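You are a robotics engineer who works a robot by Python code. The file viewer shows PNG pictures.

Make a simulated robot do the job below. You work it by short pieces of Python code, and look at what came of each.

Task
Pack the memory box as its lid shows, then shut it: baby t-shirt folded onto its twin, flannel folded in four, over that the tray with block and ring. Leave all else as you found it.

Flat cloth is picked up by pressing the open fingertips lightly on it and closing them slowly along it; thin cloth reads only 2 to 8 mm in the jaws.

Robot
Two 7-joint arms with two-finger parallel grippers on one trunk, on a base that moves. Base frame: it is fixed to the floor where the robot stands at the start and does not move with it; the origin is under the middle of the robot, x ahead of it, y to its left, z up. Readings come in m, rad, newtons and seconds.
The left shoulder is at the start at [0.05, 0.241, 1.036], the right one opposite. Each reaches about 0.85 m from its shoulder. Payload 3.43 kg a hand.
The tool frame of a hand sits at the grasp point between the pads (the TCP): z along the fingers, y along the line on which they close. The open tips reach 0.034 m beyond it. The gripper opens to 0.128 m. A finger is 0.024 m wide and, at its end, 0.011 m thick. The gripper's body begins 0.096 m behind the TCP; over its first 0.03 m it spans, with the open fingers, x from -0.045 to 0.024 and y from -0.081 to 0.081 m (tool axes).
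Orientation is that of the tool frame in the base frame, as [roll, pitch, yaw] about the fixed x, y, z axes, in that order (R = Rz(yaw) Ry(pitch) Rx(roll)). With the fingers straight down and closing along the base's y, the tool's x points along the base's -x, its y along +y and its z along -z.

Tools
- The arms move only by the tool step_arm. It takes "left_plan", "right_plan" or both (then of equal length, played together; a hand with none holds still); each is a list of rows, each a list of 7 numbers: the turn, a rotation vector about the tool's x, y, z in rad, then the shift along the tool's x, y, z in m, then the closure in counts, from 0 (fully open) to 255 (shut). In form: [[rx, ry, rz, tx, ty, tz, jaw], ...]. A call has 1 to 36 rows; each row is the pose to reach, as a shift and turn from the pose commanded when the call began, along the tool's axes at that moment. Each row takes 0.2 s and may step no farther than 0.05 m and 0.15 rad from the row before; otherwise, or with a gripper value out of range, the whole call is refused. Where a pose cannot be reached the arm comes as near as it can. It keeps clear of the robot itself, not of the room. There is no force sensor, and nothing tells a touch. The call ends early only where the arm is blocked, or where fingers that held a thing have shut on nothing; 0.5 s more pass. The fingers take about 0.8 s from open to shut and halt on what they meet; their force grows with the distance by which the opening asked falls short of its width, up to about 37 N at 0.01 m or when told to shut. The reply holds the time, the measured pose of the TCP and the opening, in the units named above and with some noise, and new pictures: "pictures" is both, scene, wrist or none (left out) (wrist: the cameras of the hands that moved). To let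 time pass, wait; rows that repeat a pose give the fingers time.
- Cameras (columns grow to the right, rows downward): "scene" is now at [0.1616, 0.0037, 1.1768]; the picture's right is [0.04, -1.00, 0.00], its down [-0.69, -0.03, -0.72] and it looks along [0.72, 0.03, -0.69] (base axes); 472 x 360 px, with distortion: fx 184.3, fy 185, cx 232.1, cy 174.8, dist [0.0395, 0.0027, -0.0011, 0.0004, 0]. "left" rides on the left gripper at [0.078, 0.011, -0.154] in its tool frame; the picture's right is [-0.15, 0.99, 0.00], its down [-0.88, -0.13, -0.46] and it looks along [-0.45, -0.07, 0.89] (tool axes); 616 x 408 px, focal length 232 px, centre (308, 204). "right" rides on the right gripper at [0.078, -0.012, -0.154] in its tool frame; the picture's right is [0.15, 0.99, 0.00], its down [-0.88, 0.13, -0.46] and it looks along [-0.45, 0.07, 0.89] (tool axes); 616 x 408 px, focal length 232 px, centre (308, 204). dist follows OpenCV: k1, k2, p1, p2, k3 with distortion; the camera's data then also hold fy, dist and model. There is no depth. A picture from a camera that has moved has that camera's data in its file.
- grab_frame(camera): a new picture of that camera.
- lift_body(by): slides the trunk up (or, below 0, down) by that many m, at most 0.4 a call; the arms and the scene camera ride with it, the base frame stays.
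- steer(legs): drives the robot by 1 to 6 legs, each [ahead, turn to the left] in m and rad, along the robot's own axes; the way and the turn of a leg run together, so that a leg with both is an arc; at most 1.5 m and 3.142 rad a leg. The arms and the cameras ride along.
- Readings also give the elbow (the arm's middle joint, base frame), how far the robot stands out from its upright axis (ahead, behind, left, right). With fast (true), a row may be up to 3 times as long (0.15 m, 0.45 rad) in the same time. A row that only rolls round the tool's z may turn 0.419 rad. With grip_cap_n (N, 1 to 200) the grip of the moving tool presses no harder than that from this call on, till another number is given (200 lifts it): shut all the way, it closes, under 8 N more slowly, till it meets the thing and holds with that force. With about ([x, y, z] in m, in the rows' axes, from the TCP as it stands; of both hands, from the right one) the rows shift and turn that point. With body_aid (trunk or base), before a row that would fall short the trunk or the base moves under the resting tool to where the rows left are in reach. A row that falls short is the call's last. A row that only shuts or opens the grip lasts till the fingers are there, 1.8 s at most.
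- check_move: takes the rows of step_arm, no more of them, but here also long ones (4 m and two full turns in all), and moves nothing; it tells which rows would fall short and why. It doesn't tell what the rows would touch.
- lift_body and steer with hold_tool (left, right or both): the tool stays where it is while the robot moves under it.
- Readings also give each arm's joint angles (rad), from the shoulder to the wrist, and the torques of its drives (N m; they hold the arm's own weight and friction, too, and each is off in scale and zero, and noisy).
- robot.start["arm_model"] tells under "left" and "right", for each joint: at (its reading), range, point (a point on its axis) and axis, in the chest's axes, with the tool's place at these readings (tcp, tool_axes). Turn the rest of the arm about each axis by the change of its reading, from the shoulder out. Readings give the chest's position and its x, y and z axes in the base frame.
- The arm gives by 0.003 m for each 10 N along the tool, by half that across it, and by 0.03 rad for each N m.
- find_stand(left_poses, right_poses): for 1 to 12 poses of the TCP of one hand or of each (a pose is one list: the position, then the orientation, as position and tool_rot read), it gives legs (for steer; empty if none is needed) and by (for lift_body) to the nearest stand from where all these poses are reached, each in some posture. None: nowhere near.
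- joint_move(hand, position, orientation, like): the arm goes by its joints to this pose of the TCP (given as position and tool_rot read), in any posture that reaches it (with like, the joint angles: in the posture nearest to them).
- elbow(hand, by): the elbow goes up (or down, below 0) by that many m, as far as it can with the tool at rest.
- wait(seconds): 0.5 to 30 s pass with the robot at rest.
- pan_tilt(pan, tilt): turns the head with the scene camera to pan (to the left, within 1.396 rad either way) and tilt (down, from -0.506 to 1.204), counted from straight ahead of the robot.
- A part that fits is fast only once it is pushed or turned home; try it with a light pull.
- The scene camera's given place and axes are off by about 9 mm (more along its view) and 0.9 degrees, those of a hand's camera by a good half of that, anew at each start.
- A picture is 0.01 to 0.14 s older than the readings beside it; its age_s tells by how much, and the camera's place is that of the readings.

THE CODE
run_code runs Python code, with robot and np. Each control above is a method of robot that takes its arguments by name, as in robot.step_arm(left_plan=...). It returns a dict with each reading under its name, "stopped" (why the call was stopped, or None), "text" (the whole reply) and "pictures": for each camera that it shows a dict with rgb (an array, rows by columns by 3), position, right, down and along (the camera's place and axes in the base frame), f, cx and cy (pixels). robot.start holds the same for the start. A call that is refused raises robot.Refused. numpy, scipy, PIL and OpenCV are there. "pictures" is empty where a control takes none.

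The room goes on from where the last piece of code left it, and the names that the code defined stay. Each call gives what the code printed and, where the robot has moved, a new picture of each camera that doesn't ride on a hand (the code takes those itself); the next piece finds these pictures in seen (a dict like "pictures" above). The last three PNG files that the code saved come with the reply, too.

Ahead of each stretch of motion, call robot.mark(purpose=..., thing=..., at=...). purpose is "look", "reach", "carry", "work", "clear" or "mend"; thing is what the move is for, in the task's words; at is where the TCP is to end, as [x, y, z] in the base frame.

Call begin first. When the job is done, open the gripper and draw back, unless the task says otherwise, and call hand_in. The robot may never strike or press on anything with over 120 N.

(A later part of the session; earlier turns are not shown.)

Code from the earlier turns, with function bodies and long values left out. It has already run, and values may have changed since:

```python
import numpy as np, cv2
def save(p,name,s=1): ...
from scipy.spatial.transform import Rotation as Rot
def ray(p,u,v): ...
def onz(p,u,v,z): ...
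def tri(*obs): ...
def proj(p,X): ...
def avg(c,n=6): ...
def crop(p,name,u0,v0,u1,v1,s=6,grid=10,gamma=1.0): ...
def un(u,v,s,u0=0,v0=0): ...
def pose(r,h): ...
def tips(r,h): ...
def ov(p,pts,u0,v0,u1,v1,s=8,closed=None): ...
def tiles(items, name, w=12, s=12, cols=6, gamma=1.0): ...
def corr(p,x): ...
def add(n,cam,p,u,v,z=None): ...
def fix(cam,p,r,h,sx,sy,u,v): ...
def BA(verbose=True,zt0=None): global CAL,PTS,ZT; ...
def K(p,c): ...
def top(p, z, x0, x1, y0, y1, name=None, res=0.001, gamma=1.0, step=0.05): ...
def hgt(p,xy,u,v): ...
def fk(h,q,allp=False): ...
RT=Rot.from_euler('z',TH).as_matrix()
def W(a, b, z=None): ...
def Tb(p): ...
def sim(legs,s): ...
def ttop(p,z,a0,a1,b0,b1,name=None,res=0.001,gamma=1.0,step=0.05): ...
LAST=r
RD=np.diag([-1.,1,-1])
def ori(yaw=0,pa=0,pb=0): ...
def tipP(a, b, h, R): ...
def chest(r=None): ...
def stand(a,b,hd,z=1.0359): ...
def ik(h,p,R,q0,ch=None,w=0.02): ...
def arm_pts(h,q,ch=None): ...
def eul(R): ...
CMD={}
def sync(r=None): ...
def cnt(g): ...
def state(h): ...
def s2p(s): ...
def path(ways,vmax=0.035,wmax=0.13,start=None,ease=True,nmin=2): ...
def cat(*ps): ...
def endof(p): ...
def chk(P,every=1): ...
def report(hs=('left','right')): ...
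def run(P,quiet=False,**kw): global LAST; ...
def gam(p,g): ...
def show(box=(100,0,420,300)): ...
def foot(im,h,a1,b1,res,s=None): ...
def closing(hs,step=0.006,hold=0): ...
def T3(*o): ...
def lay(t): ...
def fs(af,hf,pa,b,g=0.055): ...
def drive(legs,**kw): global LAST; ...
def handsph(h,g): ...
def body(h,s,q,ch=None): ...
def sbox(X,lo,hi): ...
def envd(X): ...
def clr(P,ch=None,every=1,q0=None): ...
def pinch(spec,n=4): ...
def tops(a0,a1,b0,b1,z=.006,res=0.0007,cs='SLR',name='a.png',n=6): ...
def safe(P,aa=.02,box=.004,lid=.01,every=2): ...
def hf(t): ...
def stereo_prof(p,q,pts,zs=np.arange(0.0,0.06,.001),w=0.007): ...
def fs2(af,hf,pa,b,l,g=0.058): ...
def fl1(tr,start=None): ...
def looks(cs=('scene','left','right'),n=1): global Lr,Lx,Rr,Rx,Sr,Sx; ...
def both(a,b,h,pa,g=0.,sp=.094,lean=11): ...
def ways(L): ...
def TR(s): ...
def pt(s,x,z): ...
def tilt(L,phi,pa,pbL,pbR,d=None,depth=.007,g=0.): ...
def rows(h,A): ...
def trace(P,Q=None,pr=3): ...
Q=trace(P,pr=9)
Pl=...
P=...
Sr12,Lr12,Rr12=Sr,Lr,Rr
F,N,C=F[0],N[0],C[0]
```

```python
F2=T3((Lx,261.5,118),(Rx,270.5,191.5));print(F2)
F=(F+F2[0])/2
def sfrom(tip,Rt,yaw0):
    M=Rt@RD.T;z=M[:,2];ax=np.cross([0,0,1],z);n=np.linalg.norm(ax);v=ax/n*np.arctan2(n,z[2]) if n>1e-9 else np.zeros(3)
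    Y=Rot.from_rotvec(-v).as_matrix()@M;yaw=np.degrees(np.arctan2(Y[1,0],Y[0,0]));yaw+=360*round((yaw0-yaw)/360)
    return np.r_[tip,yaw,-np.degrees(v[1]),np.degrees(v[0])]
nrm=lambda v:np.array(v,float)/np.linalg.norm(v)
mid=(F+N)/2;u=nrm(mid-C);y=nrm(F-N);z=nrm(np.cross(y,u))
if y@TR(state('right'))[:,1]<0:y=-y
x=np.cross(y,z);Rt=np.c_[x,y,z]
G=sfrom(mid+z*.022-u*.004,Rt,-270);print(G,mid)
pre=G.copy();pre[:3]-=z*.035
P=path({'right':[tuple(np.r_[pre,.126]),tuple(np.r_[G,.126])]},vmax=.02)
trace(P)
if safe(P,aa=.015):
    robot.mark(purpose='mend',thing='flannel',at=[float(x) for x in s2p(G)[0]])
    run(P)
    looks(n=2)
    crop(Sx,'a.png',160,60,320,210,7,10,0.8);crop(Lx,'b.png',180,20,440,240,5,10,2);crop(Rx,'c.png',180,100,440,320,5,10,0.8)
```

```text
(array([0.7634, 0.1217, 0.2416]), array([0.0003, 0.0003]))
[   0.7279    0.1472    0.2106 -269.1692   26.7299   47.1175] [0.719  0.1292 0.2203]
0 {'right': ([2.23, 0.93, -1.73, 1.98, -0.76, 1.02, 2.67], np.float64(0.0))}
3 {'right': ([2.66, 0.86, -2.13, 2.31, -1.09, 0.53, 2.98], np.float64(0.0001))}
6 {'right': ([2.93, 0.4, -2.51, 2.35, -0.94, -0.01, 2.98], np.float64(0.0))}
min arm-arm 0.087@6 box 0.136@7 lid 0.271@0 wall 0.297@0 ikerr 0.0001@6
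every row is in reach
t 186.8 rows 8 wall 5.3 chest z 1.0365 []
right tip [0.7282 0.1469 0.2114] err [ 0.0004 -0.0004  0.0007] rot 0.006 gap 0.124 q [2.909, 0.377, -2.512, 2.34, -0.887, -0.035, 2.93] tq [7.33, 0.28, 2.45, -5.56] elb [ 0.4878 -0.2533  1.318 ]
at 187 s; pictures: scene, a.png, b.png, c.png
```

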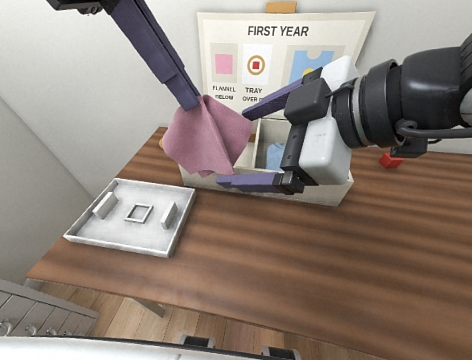

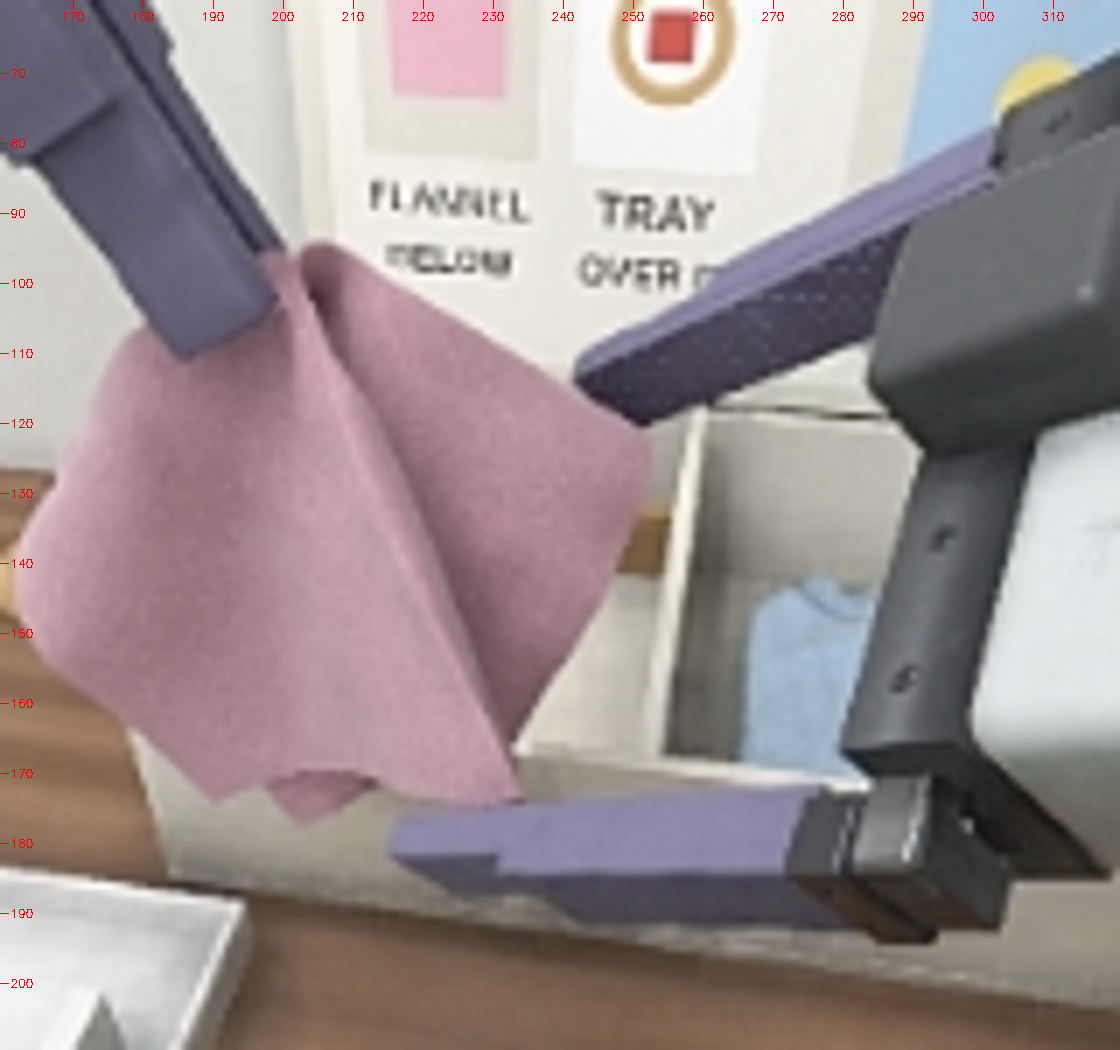

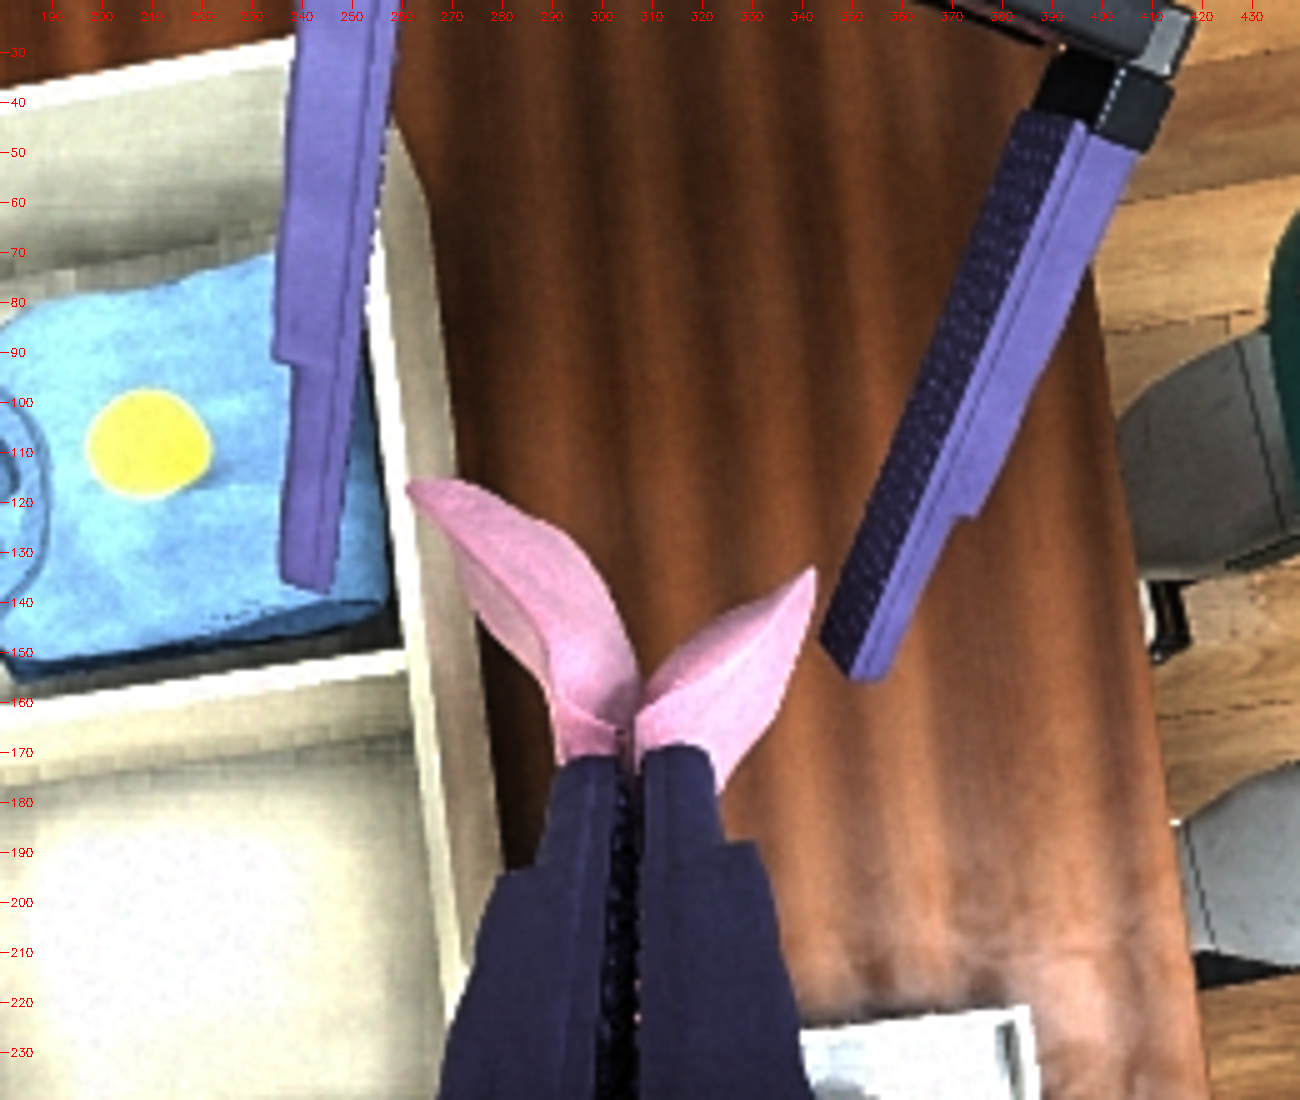

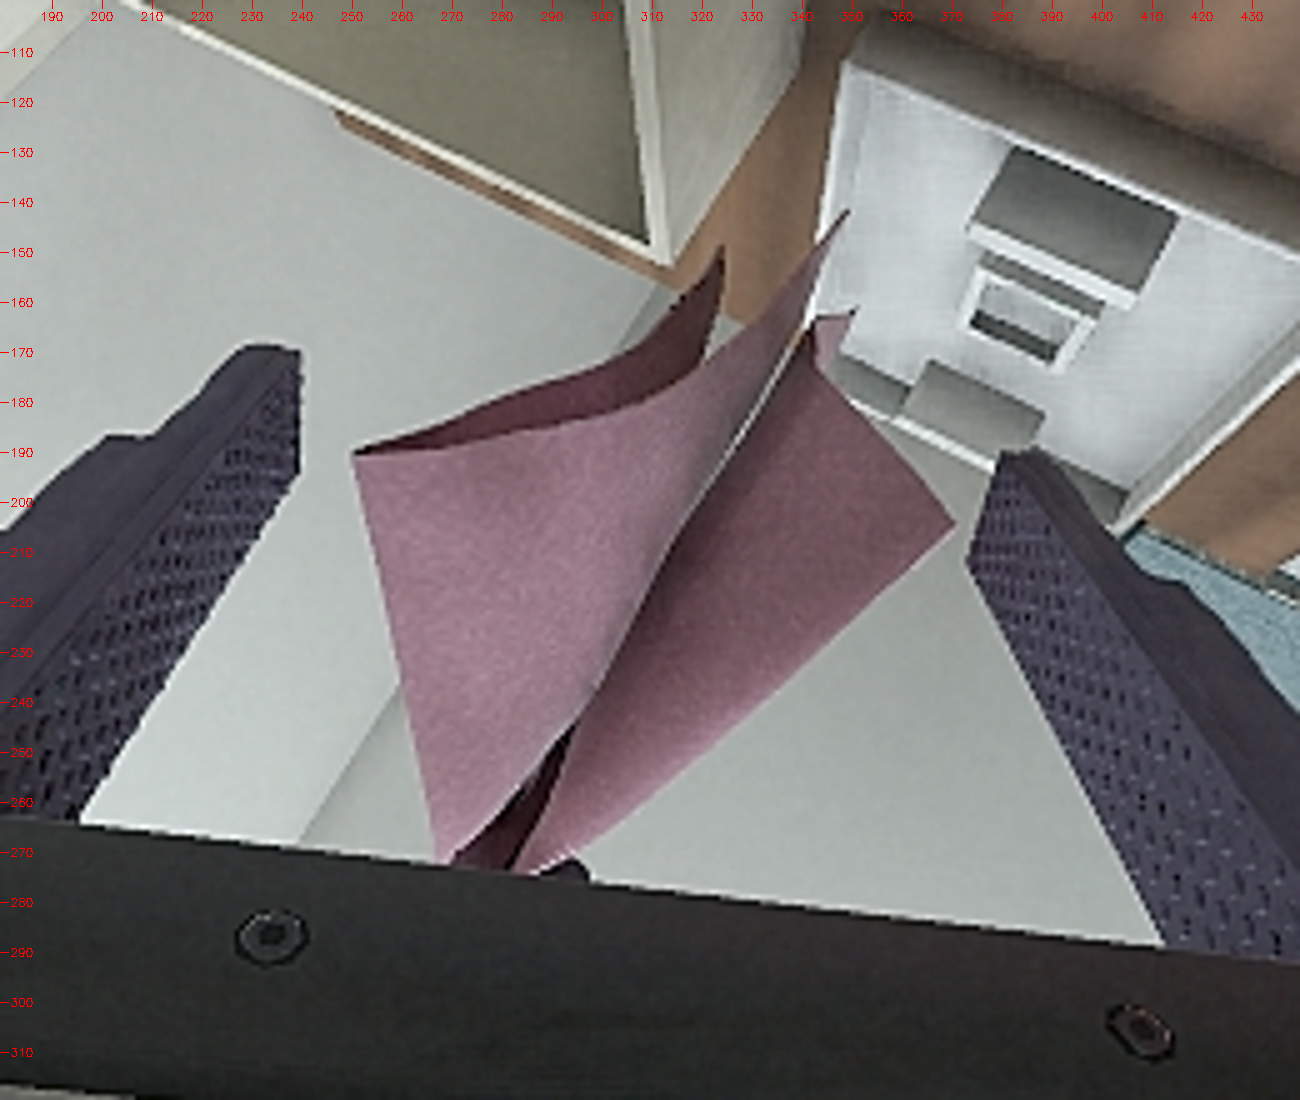

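```python
G2=G.copy();G2[:3]+=u*.003
P=path({'right':[tuple(np.r_[G2,.035])]},vmax=.02,ease=False)
run(P)
looks(n=2)
crop(Sx,'a.png',160,60,320,210,7,10,0.8);crop(Lx,'b.png',180,20,440,240,5,10,2);crop(Rx,'c.png',180,100,440,320,5,10,0.8)
```

```text
t 194.4 rows 4 wall 13.7 chest z 1.0365 []
right tip [0.7281 0.1459 0.208 ] err [ 0.0003  0.0004 -0.0002] rot 0.006 gap 0.0352 q [2.909, 0.37, -2.522, 2.346, -0.885, -0.051, 2.925] tq [6.73, -0.39, 2.44, -5.84] elb [ 0.4876 -0.2514  1.318 ]
at 194 s; pictures: scene, a.png, b.png, c.png
```

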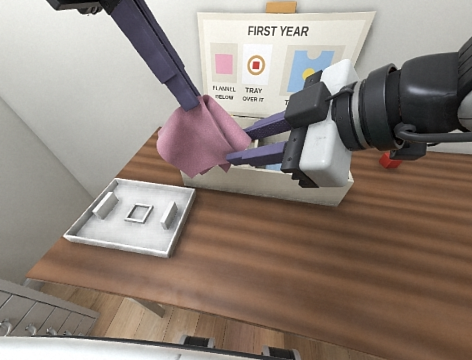

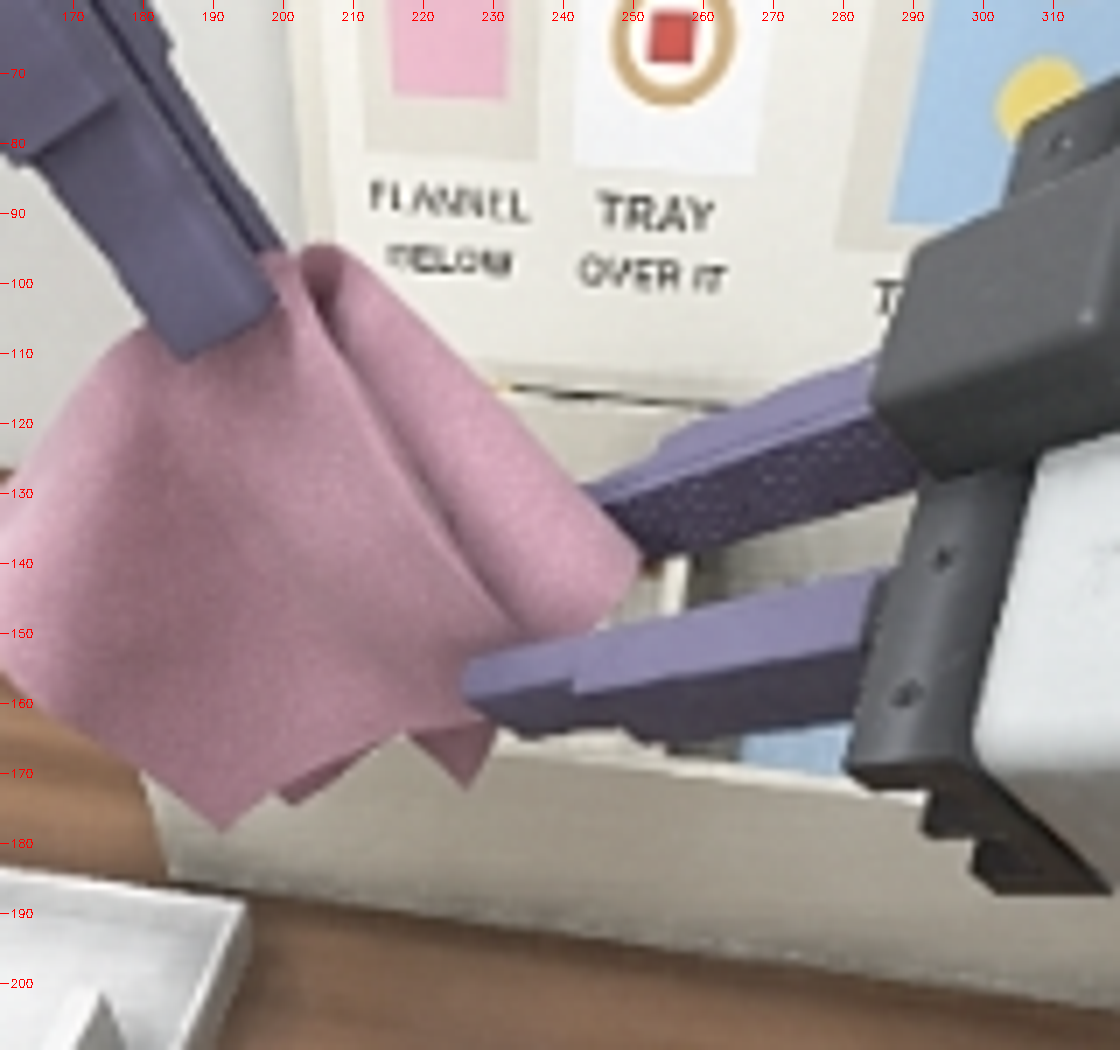

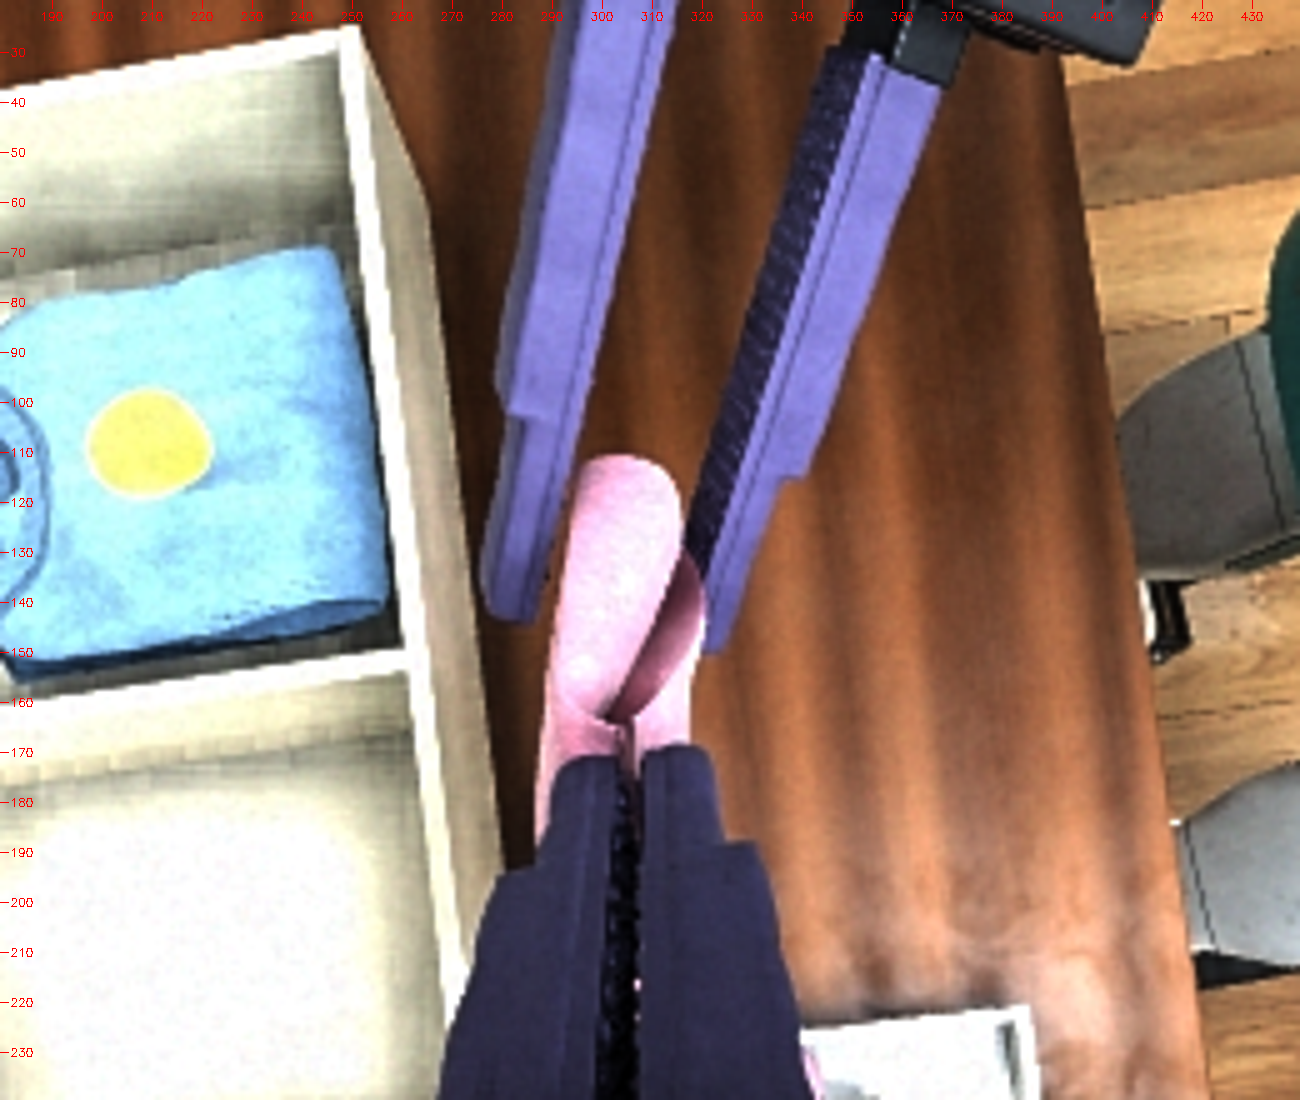

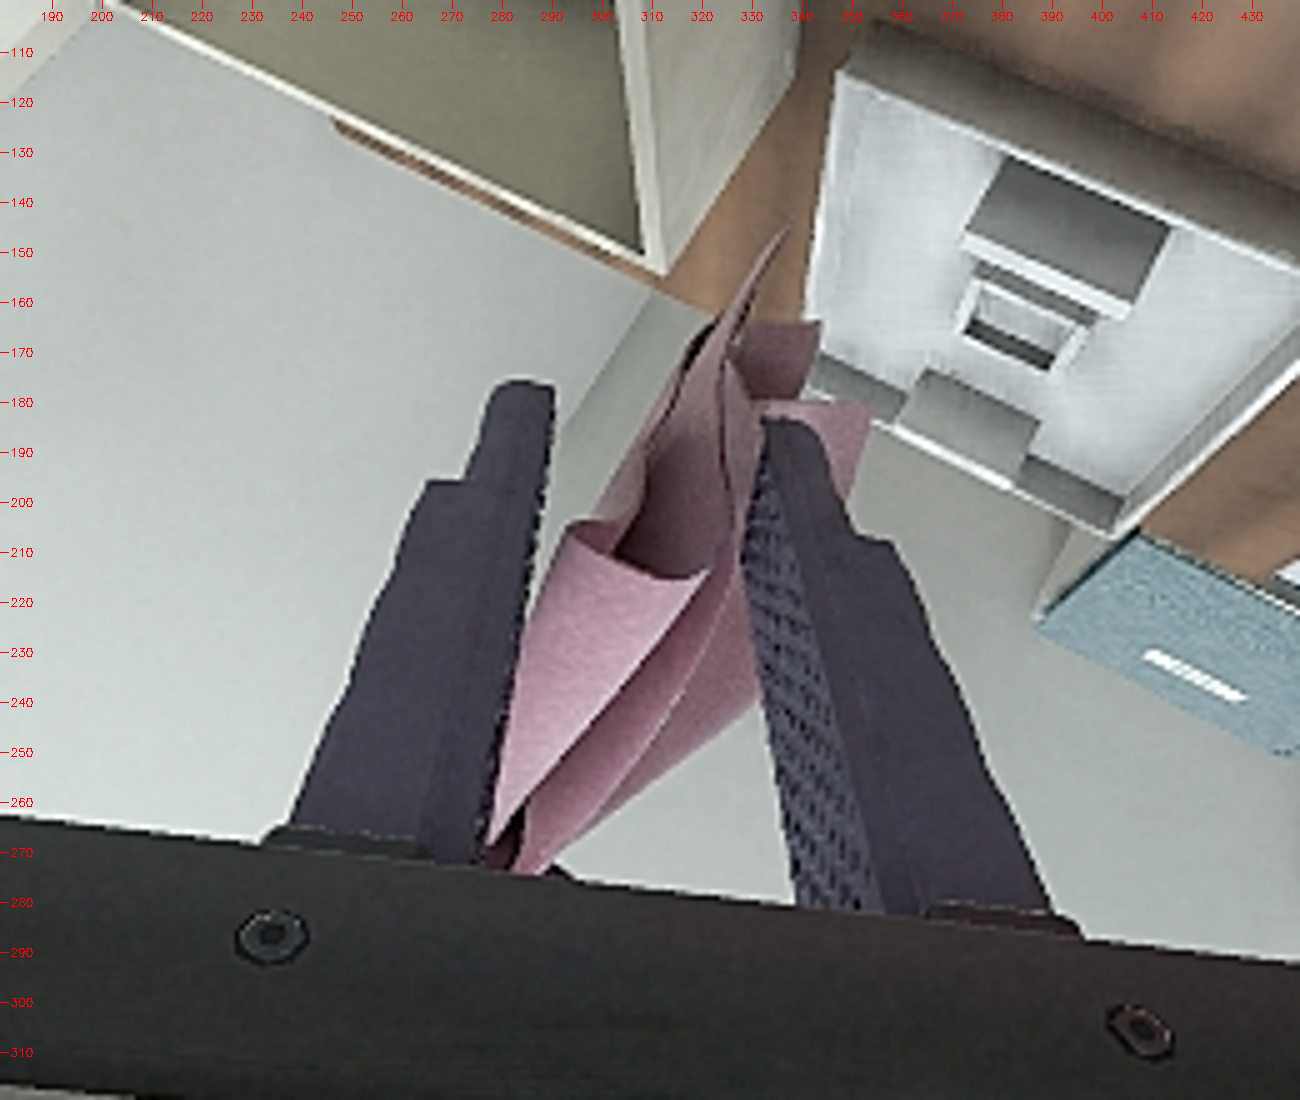

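```python
looks(n=1)
R_=K(avg('right',4),'R');L_=K(avg('left',3),'L')
crop(R_,'c.png',270,135,365,280,9,10,0.6);crop(L_,'b.png',270,95,340,185,11,10,3);crop(Sx,'a.png',190,90,270,185,11,10,0.8)
sr=state('right');Rr_=TR(sr)
def tool(p,s=None):
    s=sr if s is None else s
    return TR(s).T@(np.array(p)-s[:3])
print(tool(F),tool(N),tool(C))
```

```text
[ 0.001  -0.0491 -0.022 ] [ 0.001   0.0495 -0.022 ] [-0.095  -0.0229 -0.022 ]
at 195 s; pictures: c.png, b.png, a.png
```

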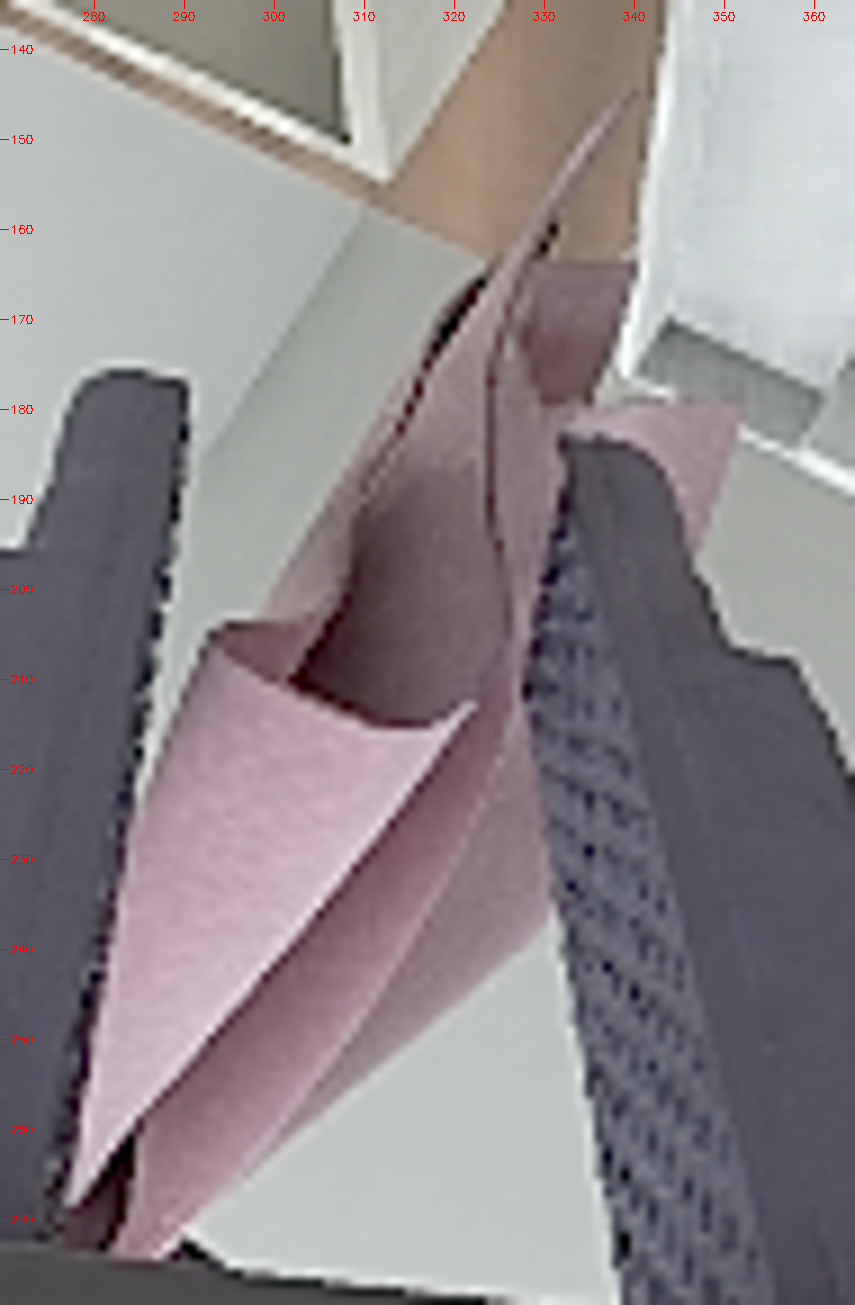

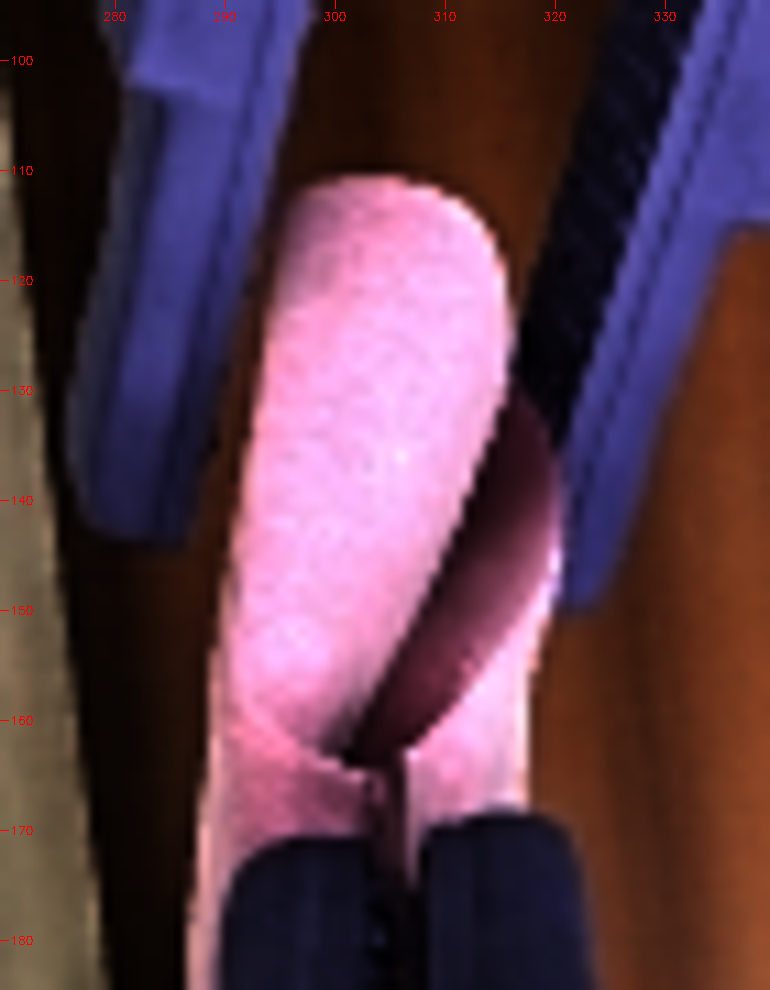

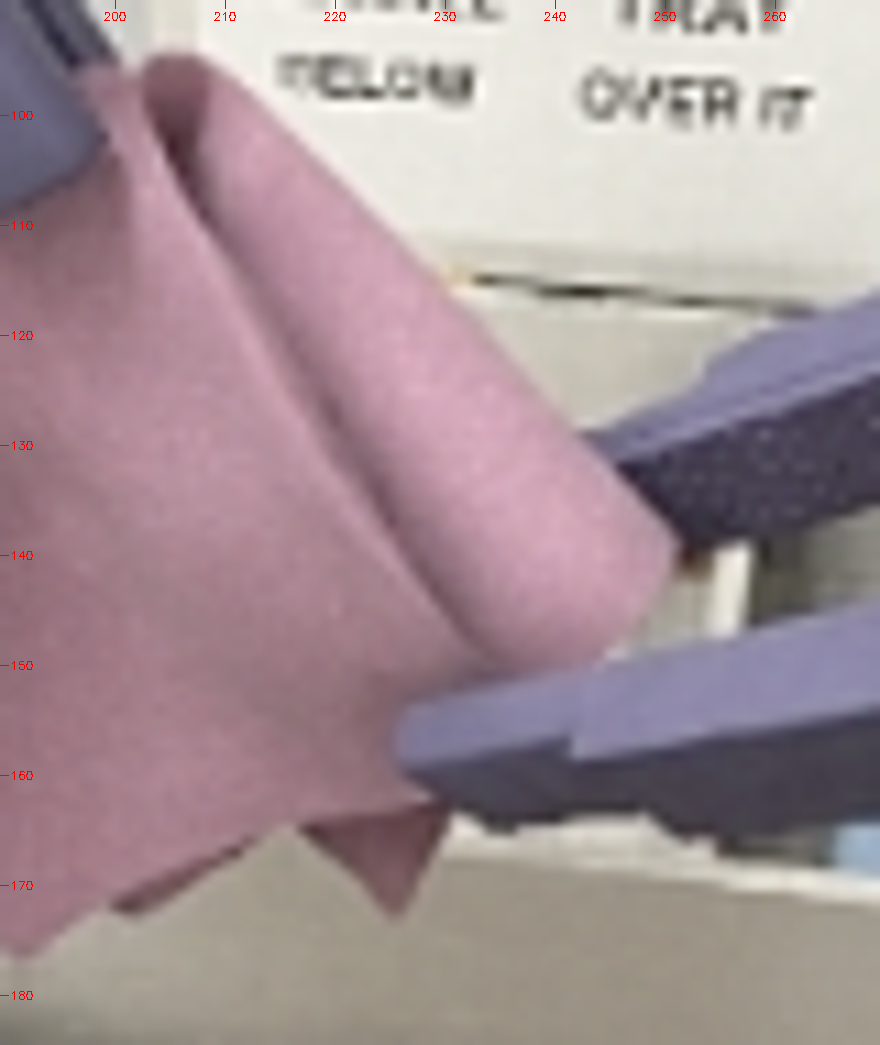

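```python
def ray(p,u,v):
    a=onz(p,u,v,ZT);d=a-p['position'];d/=np.linalg.norm(d)
    if d@p['along']<0:d=-d
    return np.array(p['position']),d
def match(p,pts,q,curve,rng=(.1,.35)):
    c=np.array(curve,float);c=np.vstack([np.linspace(c[i],c[i+1],30) for i in range(len(c)-1)])
    for u,v in pts:
        o,d=ray(p,u,v);t=np.linspace(*rng,500);X=o+t[:,None]*d;uv=proj(q,X)
        e=np.linalg.norm(uv[:,None]-c[None],axis=2);k=e.min(1).argmin();x=Tb(X[k]);x[2]-=ZT
        print((u,v),'->',uv[k].round(1),'err',e.min().round(1),x,'tool',tool(x))
nearR=[(287,273),(302,258),(313,241),(321,226),(326,210),(324.5,195),(324,180),(326,170)]
print('near fold');match(L_,[(307,162.5),(312,158),(317,152),(320,146),(320,138),(317,131)],R_,nearR)
print('near fold S');match(Sx,[(207,110),(215,124),(222,136),(229,145),(233,149)],R_,nearR,(.2,.4))
print('tube end');match(L_,[(297,113),(303,110.5),(310,112),(315,118)],R_,[(293,205),(303,211),(313,216),(322,212.5)])
for nm,o in dict(On=((Sx,191,177.5),(R_,352,180)),In=((Sx,201,173),(R_,340,164)),If=((Sx,225.5,173),(R_,340,145))).items():
    t,e=T3(*o);print(nm,t,e,tool(t))
```

```text
near fold
Traceback (most recent call last):
  File "code87", line 2, in ray
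    a=onz(p,u,v,ZT);d=a-p['position'];d/=np.linalg.norm(d)
  File "code2", line 14, in onz
    o,d=ray(p,u,v); return o+d*(z-o[2])/d[2]
        ~~~^^^^^^^
  File "code87", line 2, in ray
    a=onz(p,u,v,ZT);d=a-p['position'];d/=np.linalg.norm(d)
  File "code2", line 14, in onz
    o,d=ray(p,u,v); return o+d*(z-o[2])/d[2]
        ~~~^^^^^^^
RecursionError: maximum recursion depth exceeded
at 195 s; pictures: none, as the robot has not moved
```

```python
import linecache,ast
def findsrc(name):
    out=[]
    for i in range(1,200):
        src=''.join(linecache.getlines('code%d'%i))
        if not src: continue
        try: t=ast.parse(src)
        except Exception: continue
        for n in t.body:
            if isinstance(n,ast.FunctionDef) and n.name==name: out.append((i,ast.get_source_segment(src,n)))
    return out
for nme in('ray','tool','pt','TR','trace','match','both','ways','tilt','sfrom','nrm'):
    print(nme,[i for i,_ in findsrc(nme)])
rs=[s for i,s in findsrc('ray') if i<87];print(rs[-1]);exec(rs[-1])
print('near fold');match(L_,[(307,162.5),(312,158),(317,152),(320,146),(320,138),(317,131)],R_,nearR)
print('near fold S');match(Sx,[(207,110),(215,124),(222,136),(229,145),(233,149)],R_,nearR,(.2,.4))
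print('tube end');match(L_,[(297,113),(303,110.5),(310,112),(315,118)],R_,[(293,205),(303,211),(313,216),(322,212.5)])
for nm,o in dict(On=((Sx,191,177.5),(R_,352,180)),In=((Sx,201,173),(R_,340,164)),If=((Sx,225.5,173),(R_,340,145))).items():
    t,e=T3(*o);print(nm,t,e,tool(t))
```

```text
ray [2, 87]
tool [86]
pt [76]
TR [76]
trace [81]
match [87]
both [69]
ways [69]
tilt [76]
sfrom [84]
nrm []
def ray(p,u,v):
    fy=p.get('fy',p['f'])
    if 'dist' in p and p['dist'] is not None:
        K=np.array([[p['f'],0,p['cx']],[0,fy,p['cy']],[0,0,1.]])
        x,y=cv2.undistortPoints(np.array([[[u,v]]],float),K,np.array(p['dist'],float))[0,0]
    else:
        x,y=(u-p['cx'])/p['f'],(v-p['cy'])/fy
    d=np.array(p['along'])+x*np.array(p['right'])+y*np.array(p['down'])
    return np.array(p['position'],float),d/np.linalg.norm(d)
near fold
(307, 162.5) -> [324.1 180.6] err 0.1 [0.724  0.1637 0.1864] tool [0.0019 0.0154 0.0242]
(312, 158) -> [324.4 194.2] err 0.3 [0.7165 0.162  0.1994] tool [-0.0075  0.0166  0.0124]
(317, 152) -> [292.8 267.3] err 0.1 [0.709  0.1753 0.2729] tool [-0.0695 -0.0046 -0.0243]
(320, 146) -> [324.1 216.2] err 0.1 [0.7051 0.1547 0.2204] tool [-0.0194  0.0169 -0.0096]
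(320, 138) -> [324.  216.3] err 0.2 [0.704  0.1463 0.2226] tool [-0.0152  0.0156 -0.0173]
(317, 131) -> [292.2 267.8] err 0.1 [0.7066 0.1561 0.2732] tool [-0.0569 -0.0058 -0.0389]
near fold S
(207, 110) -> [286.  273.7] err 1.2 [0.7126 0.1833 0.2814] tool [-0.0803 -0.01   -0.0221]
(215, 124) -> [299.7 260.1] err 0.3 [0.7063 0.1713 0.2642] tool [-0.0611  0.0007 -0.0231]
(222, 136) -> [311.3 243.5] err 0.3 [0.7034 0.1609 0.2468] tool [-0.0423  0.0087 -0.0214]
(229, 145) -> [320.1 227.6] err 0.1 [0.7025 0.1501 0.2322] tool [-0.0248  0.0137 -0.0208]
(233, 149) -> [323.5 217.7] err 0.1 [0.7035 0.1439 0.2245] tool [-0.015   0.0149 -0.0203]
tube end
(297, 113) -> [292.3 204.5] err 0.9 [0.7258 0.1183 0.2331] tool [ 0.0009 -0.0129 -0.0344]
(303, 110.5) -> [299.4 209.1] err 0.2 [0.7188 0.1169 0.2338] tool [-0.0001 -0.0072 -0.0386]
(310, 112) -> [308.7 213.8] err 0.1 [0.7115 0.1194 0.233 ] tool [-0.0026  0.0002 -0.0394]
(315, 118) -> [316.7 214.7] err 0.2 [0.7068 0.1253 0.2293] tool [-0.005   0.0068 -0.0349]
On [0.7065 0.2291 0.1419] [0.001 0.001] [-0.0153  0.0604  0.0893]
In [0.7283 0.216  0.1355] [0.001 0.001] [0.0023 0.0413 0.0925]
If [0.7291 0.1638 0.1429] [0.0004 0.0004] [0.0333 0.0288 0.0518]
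at 195 s; pictures: none, as the robot has not moved
```

```python
Ra=dict(R_);Ra['position']=np.array(R_['position'])-RT@(u*.003) if np.ndim(u) else None
R12=K(Rr12,'R');S12=K(Sr12,'S')
print(T3((Ra,250.5,190),(R12,270.5,191.5)),T3((Ra,371,204),(R12,346.5,176)))
for nm,o in dict(Of=((Ra,324,149),(R12,291,150.5)),If=((Ra,349.5,141.5),(R12,311.5,140)),n1=((Ra,351,162),(R12,326,163)),n2=((Ra,342,163),(R12,311,158))).items():
    t,e=T3(*o);print(nm,t,e,'dF %.3f dN %.3f dC %.3f'%tuple(np.linalg.norm(t-x) for x in(F,N,C)),proj(S12,W(t[0],t[1],t[2]+ZT)[None]))
```

```text
(array([0.7635, 0.1255, 0.2403]), array([0.0001, 0.0001])) (array([0.674 , 0.1404, 0.1989]), array([0.0005, 0.0005]))
Of [0.7502 0.1947 0.142 ] [0.0001 0.0001] dF 0.124 dN 0.111 dC 0.158 [[213.2151 164.1203]]
If [0.7223 0.1639 0.1385] [0.0002 0.0002] dF 0.118 dN 0.082 dC 0.161 [[224.7884 176.4527]]
n1 [0.7036 0.1262 0.1861] [0.0063 0.0063] dF 0.081 dN 0.034 dC 0.130 [[243.0259 167.5672]]
n2 [0.7194 0.1768 0.1588] [0.0013 0.0013] dF 0.108 dN 0.072 dC 0.139 [[217.5994 169.2874]]
at 195 s; pictures: none, as the robot has not moved
```

```python
s=state('right');t=s.copy();t[:3]+=TR(s)@np.array([0,-.02,0])+np.array([0,-.006,0])
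print(t)
P=path({'right':[tuple(np.r_[t,.035])]},vmax=.012)
run(P)
looks(n=2);sr=state('right')
R_=Rx;L_=Lx
crop(R_,'c.png',260,135,365,280,9,10,0.6);crop(L_,'b.png',255,90,340,185,11,10,3);crop(Sx,'a.png',180,85,270,185,11,10,0.8)
```

```text
[   0.7458    0.136     0.2164 -269.1692   26.7299   47.1175]
t 195.7 rows 4 wall 2.1 chest z 1.0365 []
right tip [0.7453 0.1359 0.217 ] err [-0.0003 -0.0002  0.0006] rot 0.005 gap 0.0352 q [2.847, 0.475, -2.489, 2.293, -0.916, 0.059, 2.875] tq [7.35, -1.5, 3.24, -5.78] elb [ 0.5038 -0.2798  1.301 ]
at 196 s; pictures: scene, c.png, b.png, a.png
```

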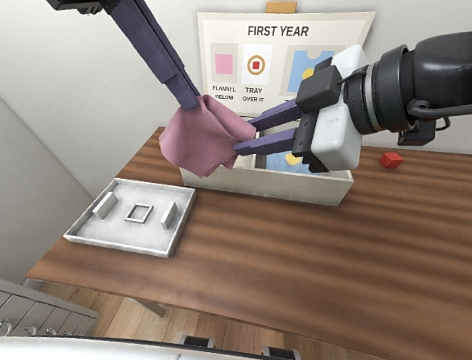

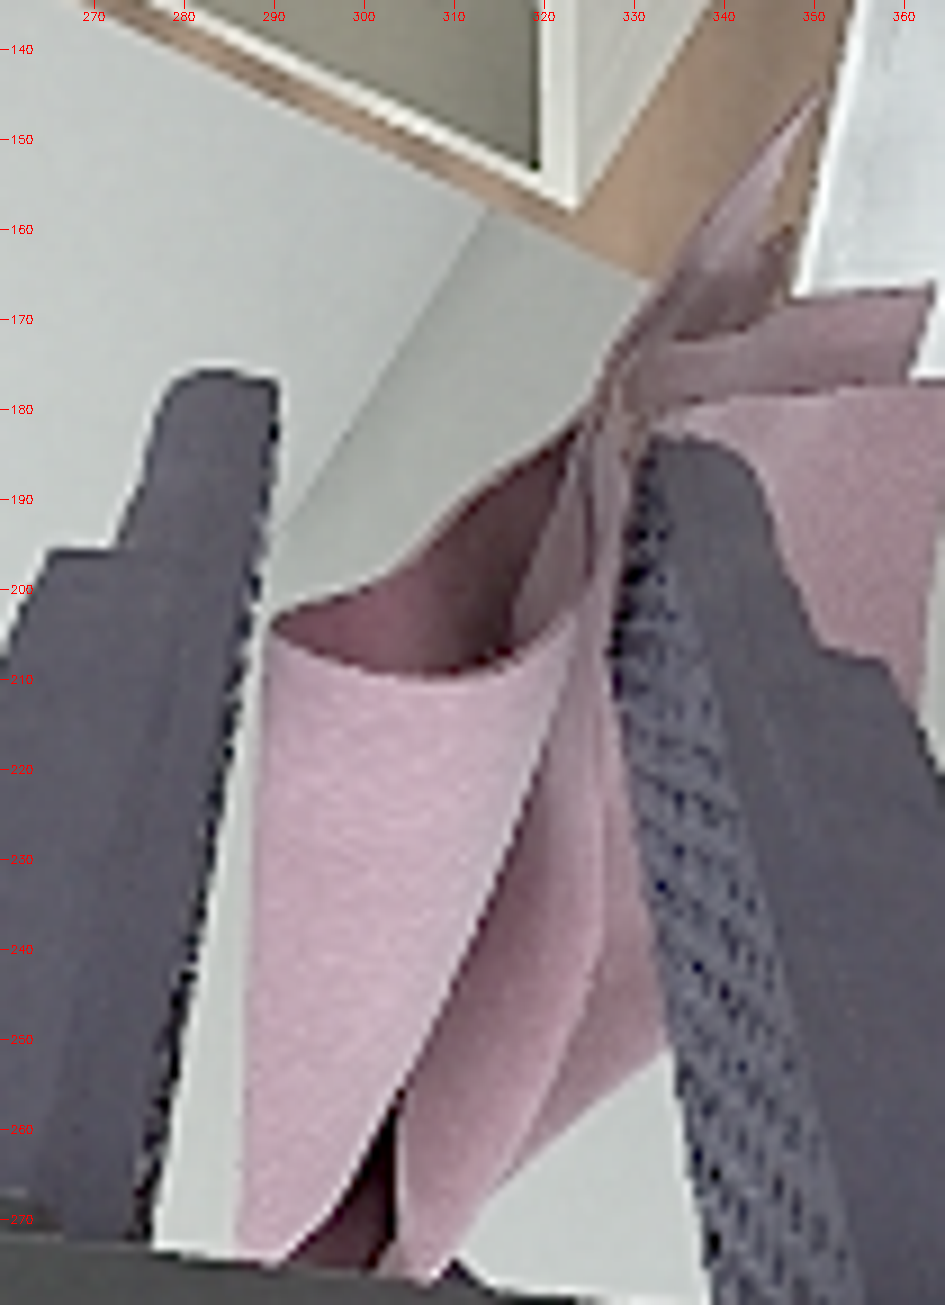

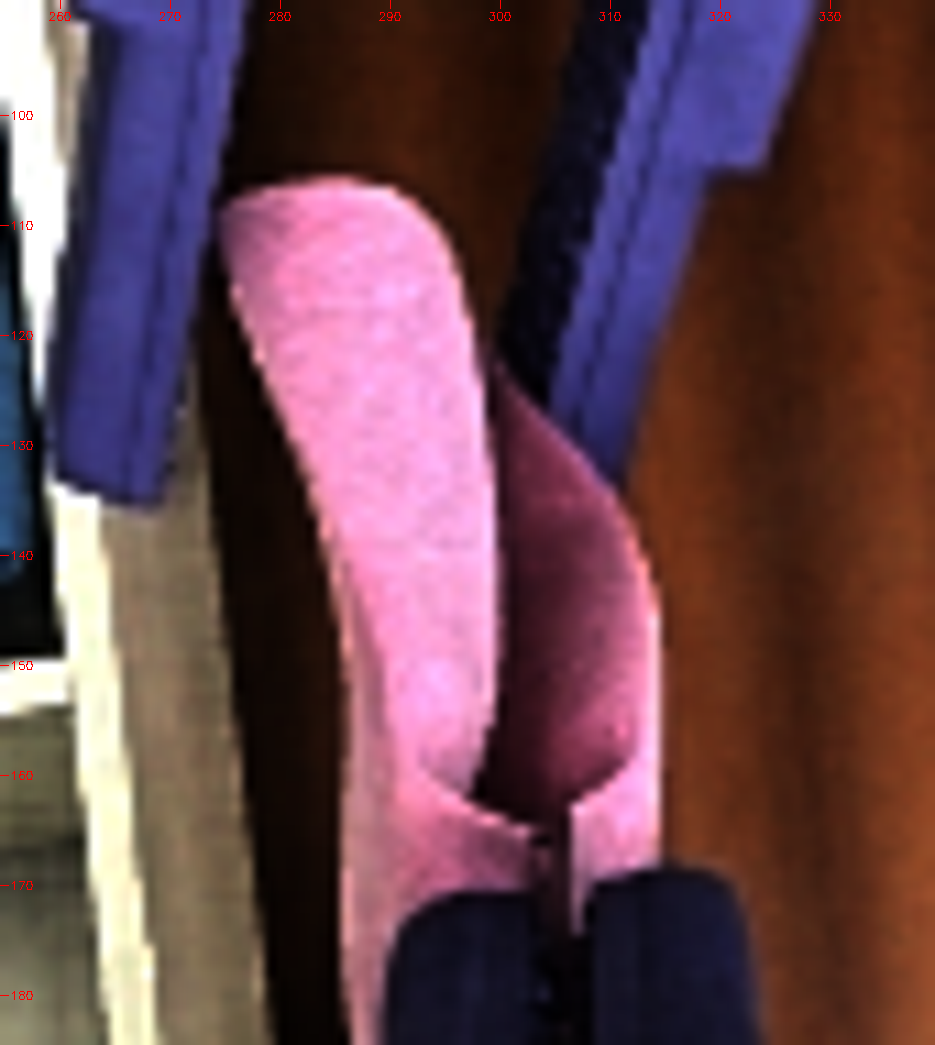

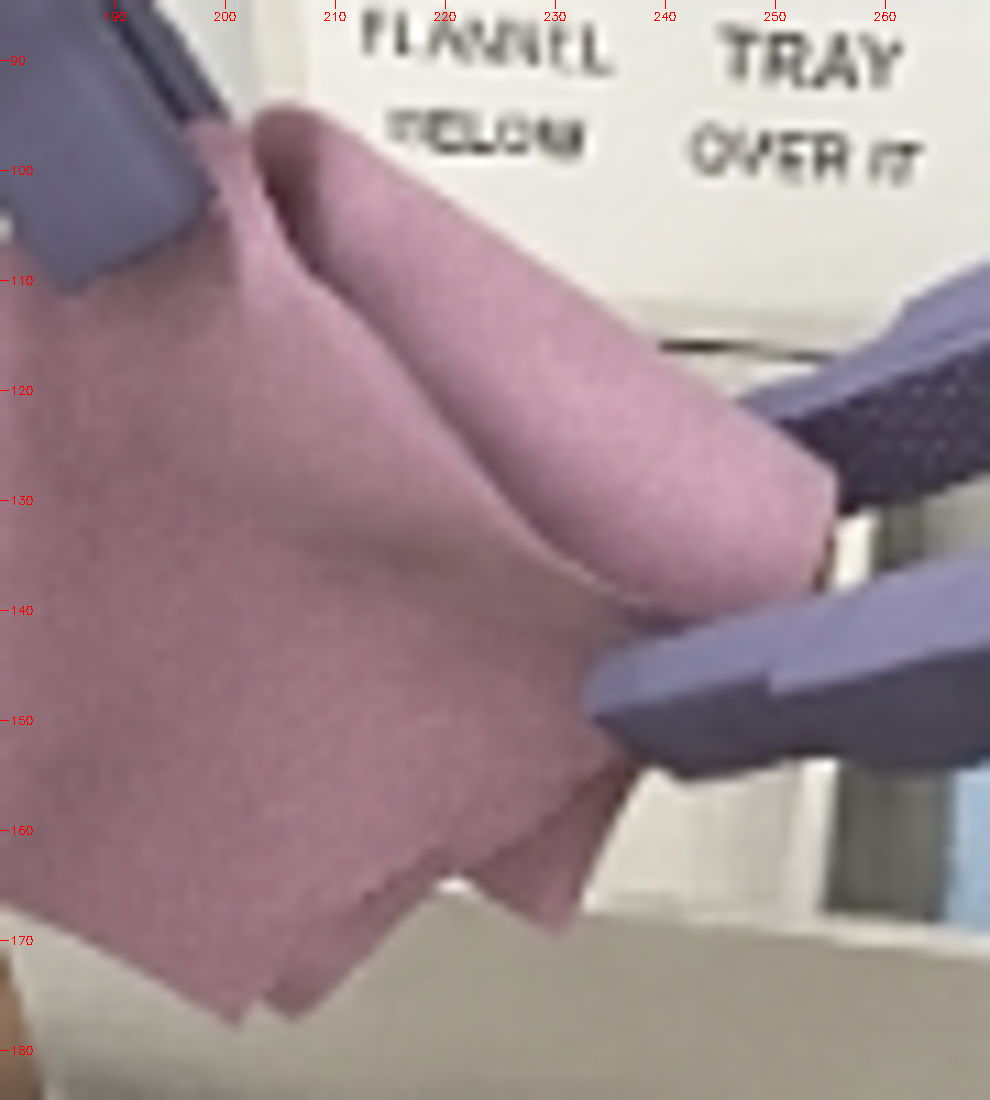

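```python
nearR=[(307,276),(314,266),(322,250),(326,238),(326.5,222),(326,208),(325.5,195),(324.5,183)]
print('near fold S');match(Sx,[(207,108),(215,117),(222,126),(229,135),(235,139),(240,141)],R_,nearR,(.2,.4))
print('near fold L');match(L_,[(314.5,146),(311,135),(305,128),(300,123)],R_,nearR[3:],(.19,.3))
t,e=T3((R_,290,204),(L_,274.5,109),(Sx,255.5,128));print('far tip',t,e,tool(t))
print('tube end');match(L_,[(280,106),(287,105.7),(293,109)],R_,[(290,204),(298,208),(308,210),(317,208),(323,202)])
for nm,o in dict(On=((Sx,201,177.5),(R_,368,177.5)),In=((Sx,206.5,177.5),(R_,363.5,166)),If=((Sx,230.5,169.5),(R_,350.5,145))).items():
    t,e=T3(*o);print(nm,t,e,tool(t))
print(tool(C))
```

```text
near fold S
(207, 108) -> [305.  277.1] err 2.3 [0.7131 0.1832 0.2841] tool [-0.0861  0.0094 -0.0194]
(215, 117) -> [312.5 267.9] err 0.2 [0.7104 0.1716 0.273 ] tool [-0.0709  0.0145 -0.0221]
(222, 126) -> [319.7 255.1] err 0.2 [0.7097 0.1617 0.2599] tool [-0.055   0.0188 -0.0218]
(229, 135) -> [326.1 237.1] err 0.2 [0.712  0.1517 0.244 ] tool [-0.0366  0.0216 -0.0186]
(235, 139) -> [326.6 223.2] err 0.2 [0.7169 0.143  0.2344] tool [-0.0229  0.0197 -0.0172]
(240, 141) -> [326.1 213.7] err 0.2 [0.7206 0.1353 0.229 ] tool [-0.0131  0.0173 -0.0179]
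near fold L
(314.5, 146) -> [327.2 238.6] err 1.4 [0.711  0.1606 0.2433] tool [-0.0423  0.0243 -0.0123]
(311, 135) -> [326.  233.6] err 0.1 [0.7133 0.148  0.2419] tool [-0.0322  0.0207 -0.0194]
(305, 128) -> [326.3 216.6] err 0.1 [0.7192 0.1355 0.2311] tool [-0.015   0.0177 -0.0196]
(300, 123) -> [325.8 201.7] err 0.1 [0.7246 0.1255 0.2225] tool [-0.0011  0.0147 -0.0194]
far tip [0.7473 0.1137 0.2406] [0.0013 0.0016 0.0013] [-0.0013 -0.015  -0.0293]
tube end
(280, 106) -> [293.5 206. ] err 0.3 [0.7424 0.1119 0.2419] tool [-0.0019 -0.0115 -0.0333]
(287, 105.7) -> [302.7 208.9] err 0.2 [0.7351 0.112  0.2404] tool [-0.0022 -0.0043 -0.0353]
(293, 109) -> [311.9 208.9] err 0.3 [0.7294 0.1146 0.2363] tool [-0.0023  0.0029 -0.0332]
On [0.7073 0.2084 0.144 ] [0.0004 0.0004] [-0.0066  0.0764  0.0781]
In [0.718  0.2014 0.1355] [0.0012 0.0012] [0.0062 0.0691 0.0823]
If [0.737  0.1549 0.1464] [0.0002 0.0002] [0.0343 0.0398 0.0509]
[-0.0992 -0.0019 -0.0178]
at 196 s; pictures: none, as the robot has not moved
```

```python
s=state('right');A=[]
for g,k in((.028,0.05),(.021,.2),(.014,.45),(0,.75),(0,1.)):
    t=s.copy();t[:3]+=TR(s)@np.array([.004,.008,-.013])*k;A.append(np.r_[t,g])
run({'right':np.array(A)})
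looks(n=2);sr=state('right')
crop(Rx,'c.png',260,135,380,280,8,10,0.6);crop(Lx,'b.png',255,70,340,185,9,10,3);crop(Sx,'a.png',150,80,280,190,8,10,0.8)
```

```text
t 198.2 rows 5 wall 6.2 chest z 1.0363 []
right tip [0.734  0.1259 0.2186] err [-0.      0.0004  0.0006] rot 0.005 gap 0.0035 q [2.906, 0.494, -2.522, 2.339, -0.648, 0.054, 2.613] tq [6.33, -1.15, 2.79, -5.95] elb [ 0.4884 -0.2865  1.303 ]
at 198 s; pictures: scene, c.png, b.png, a.png
```

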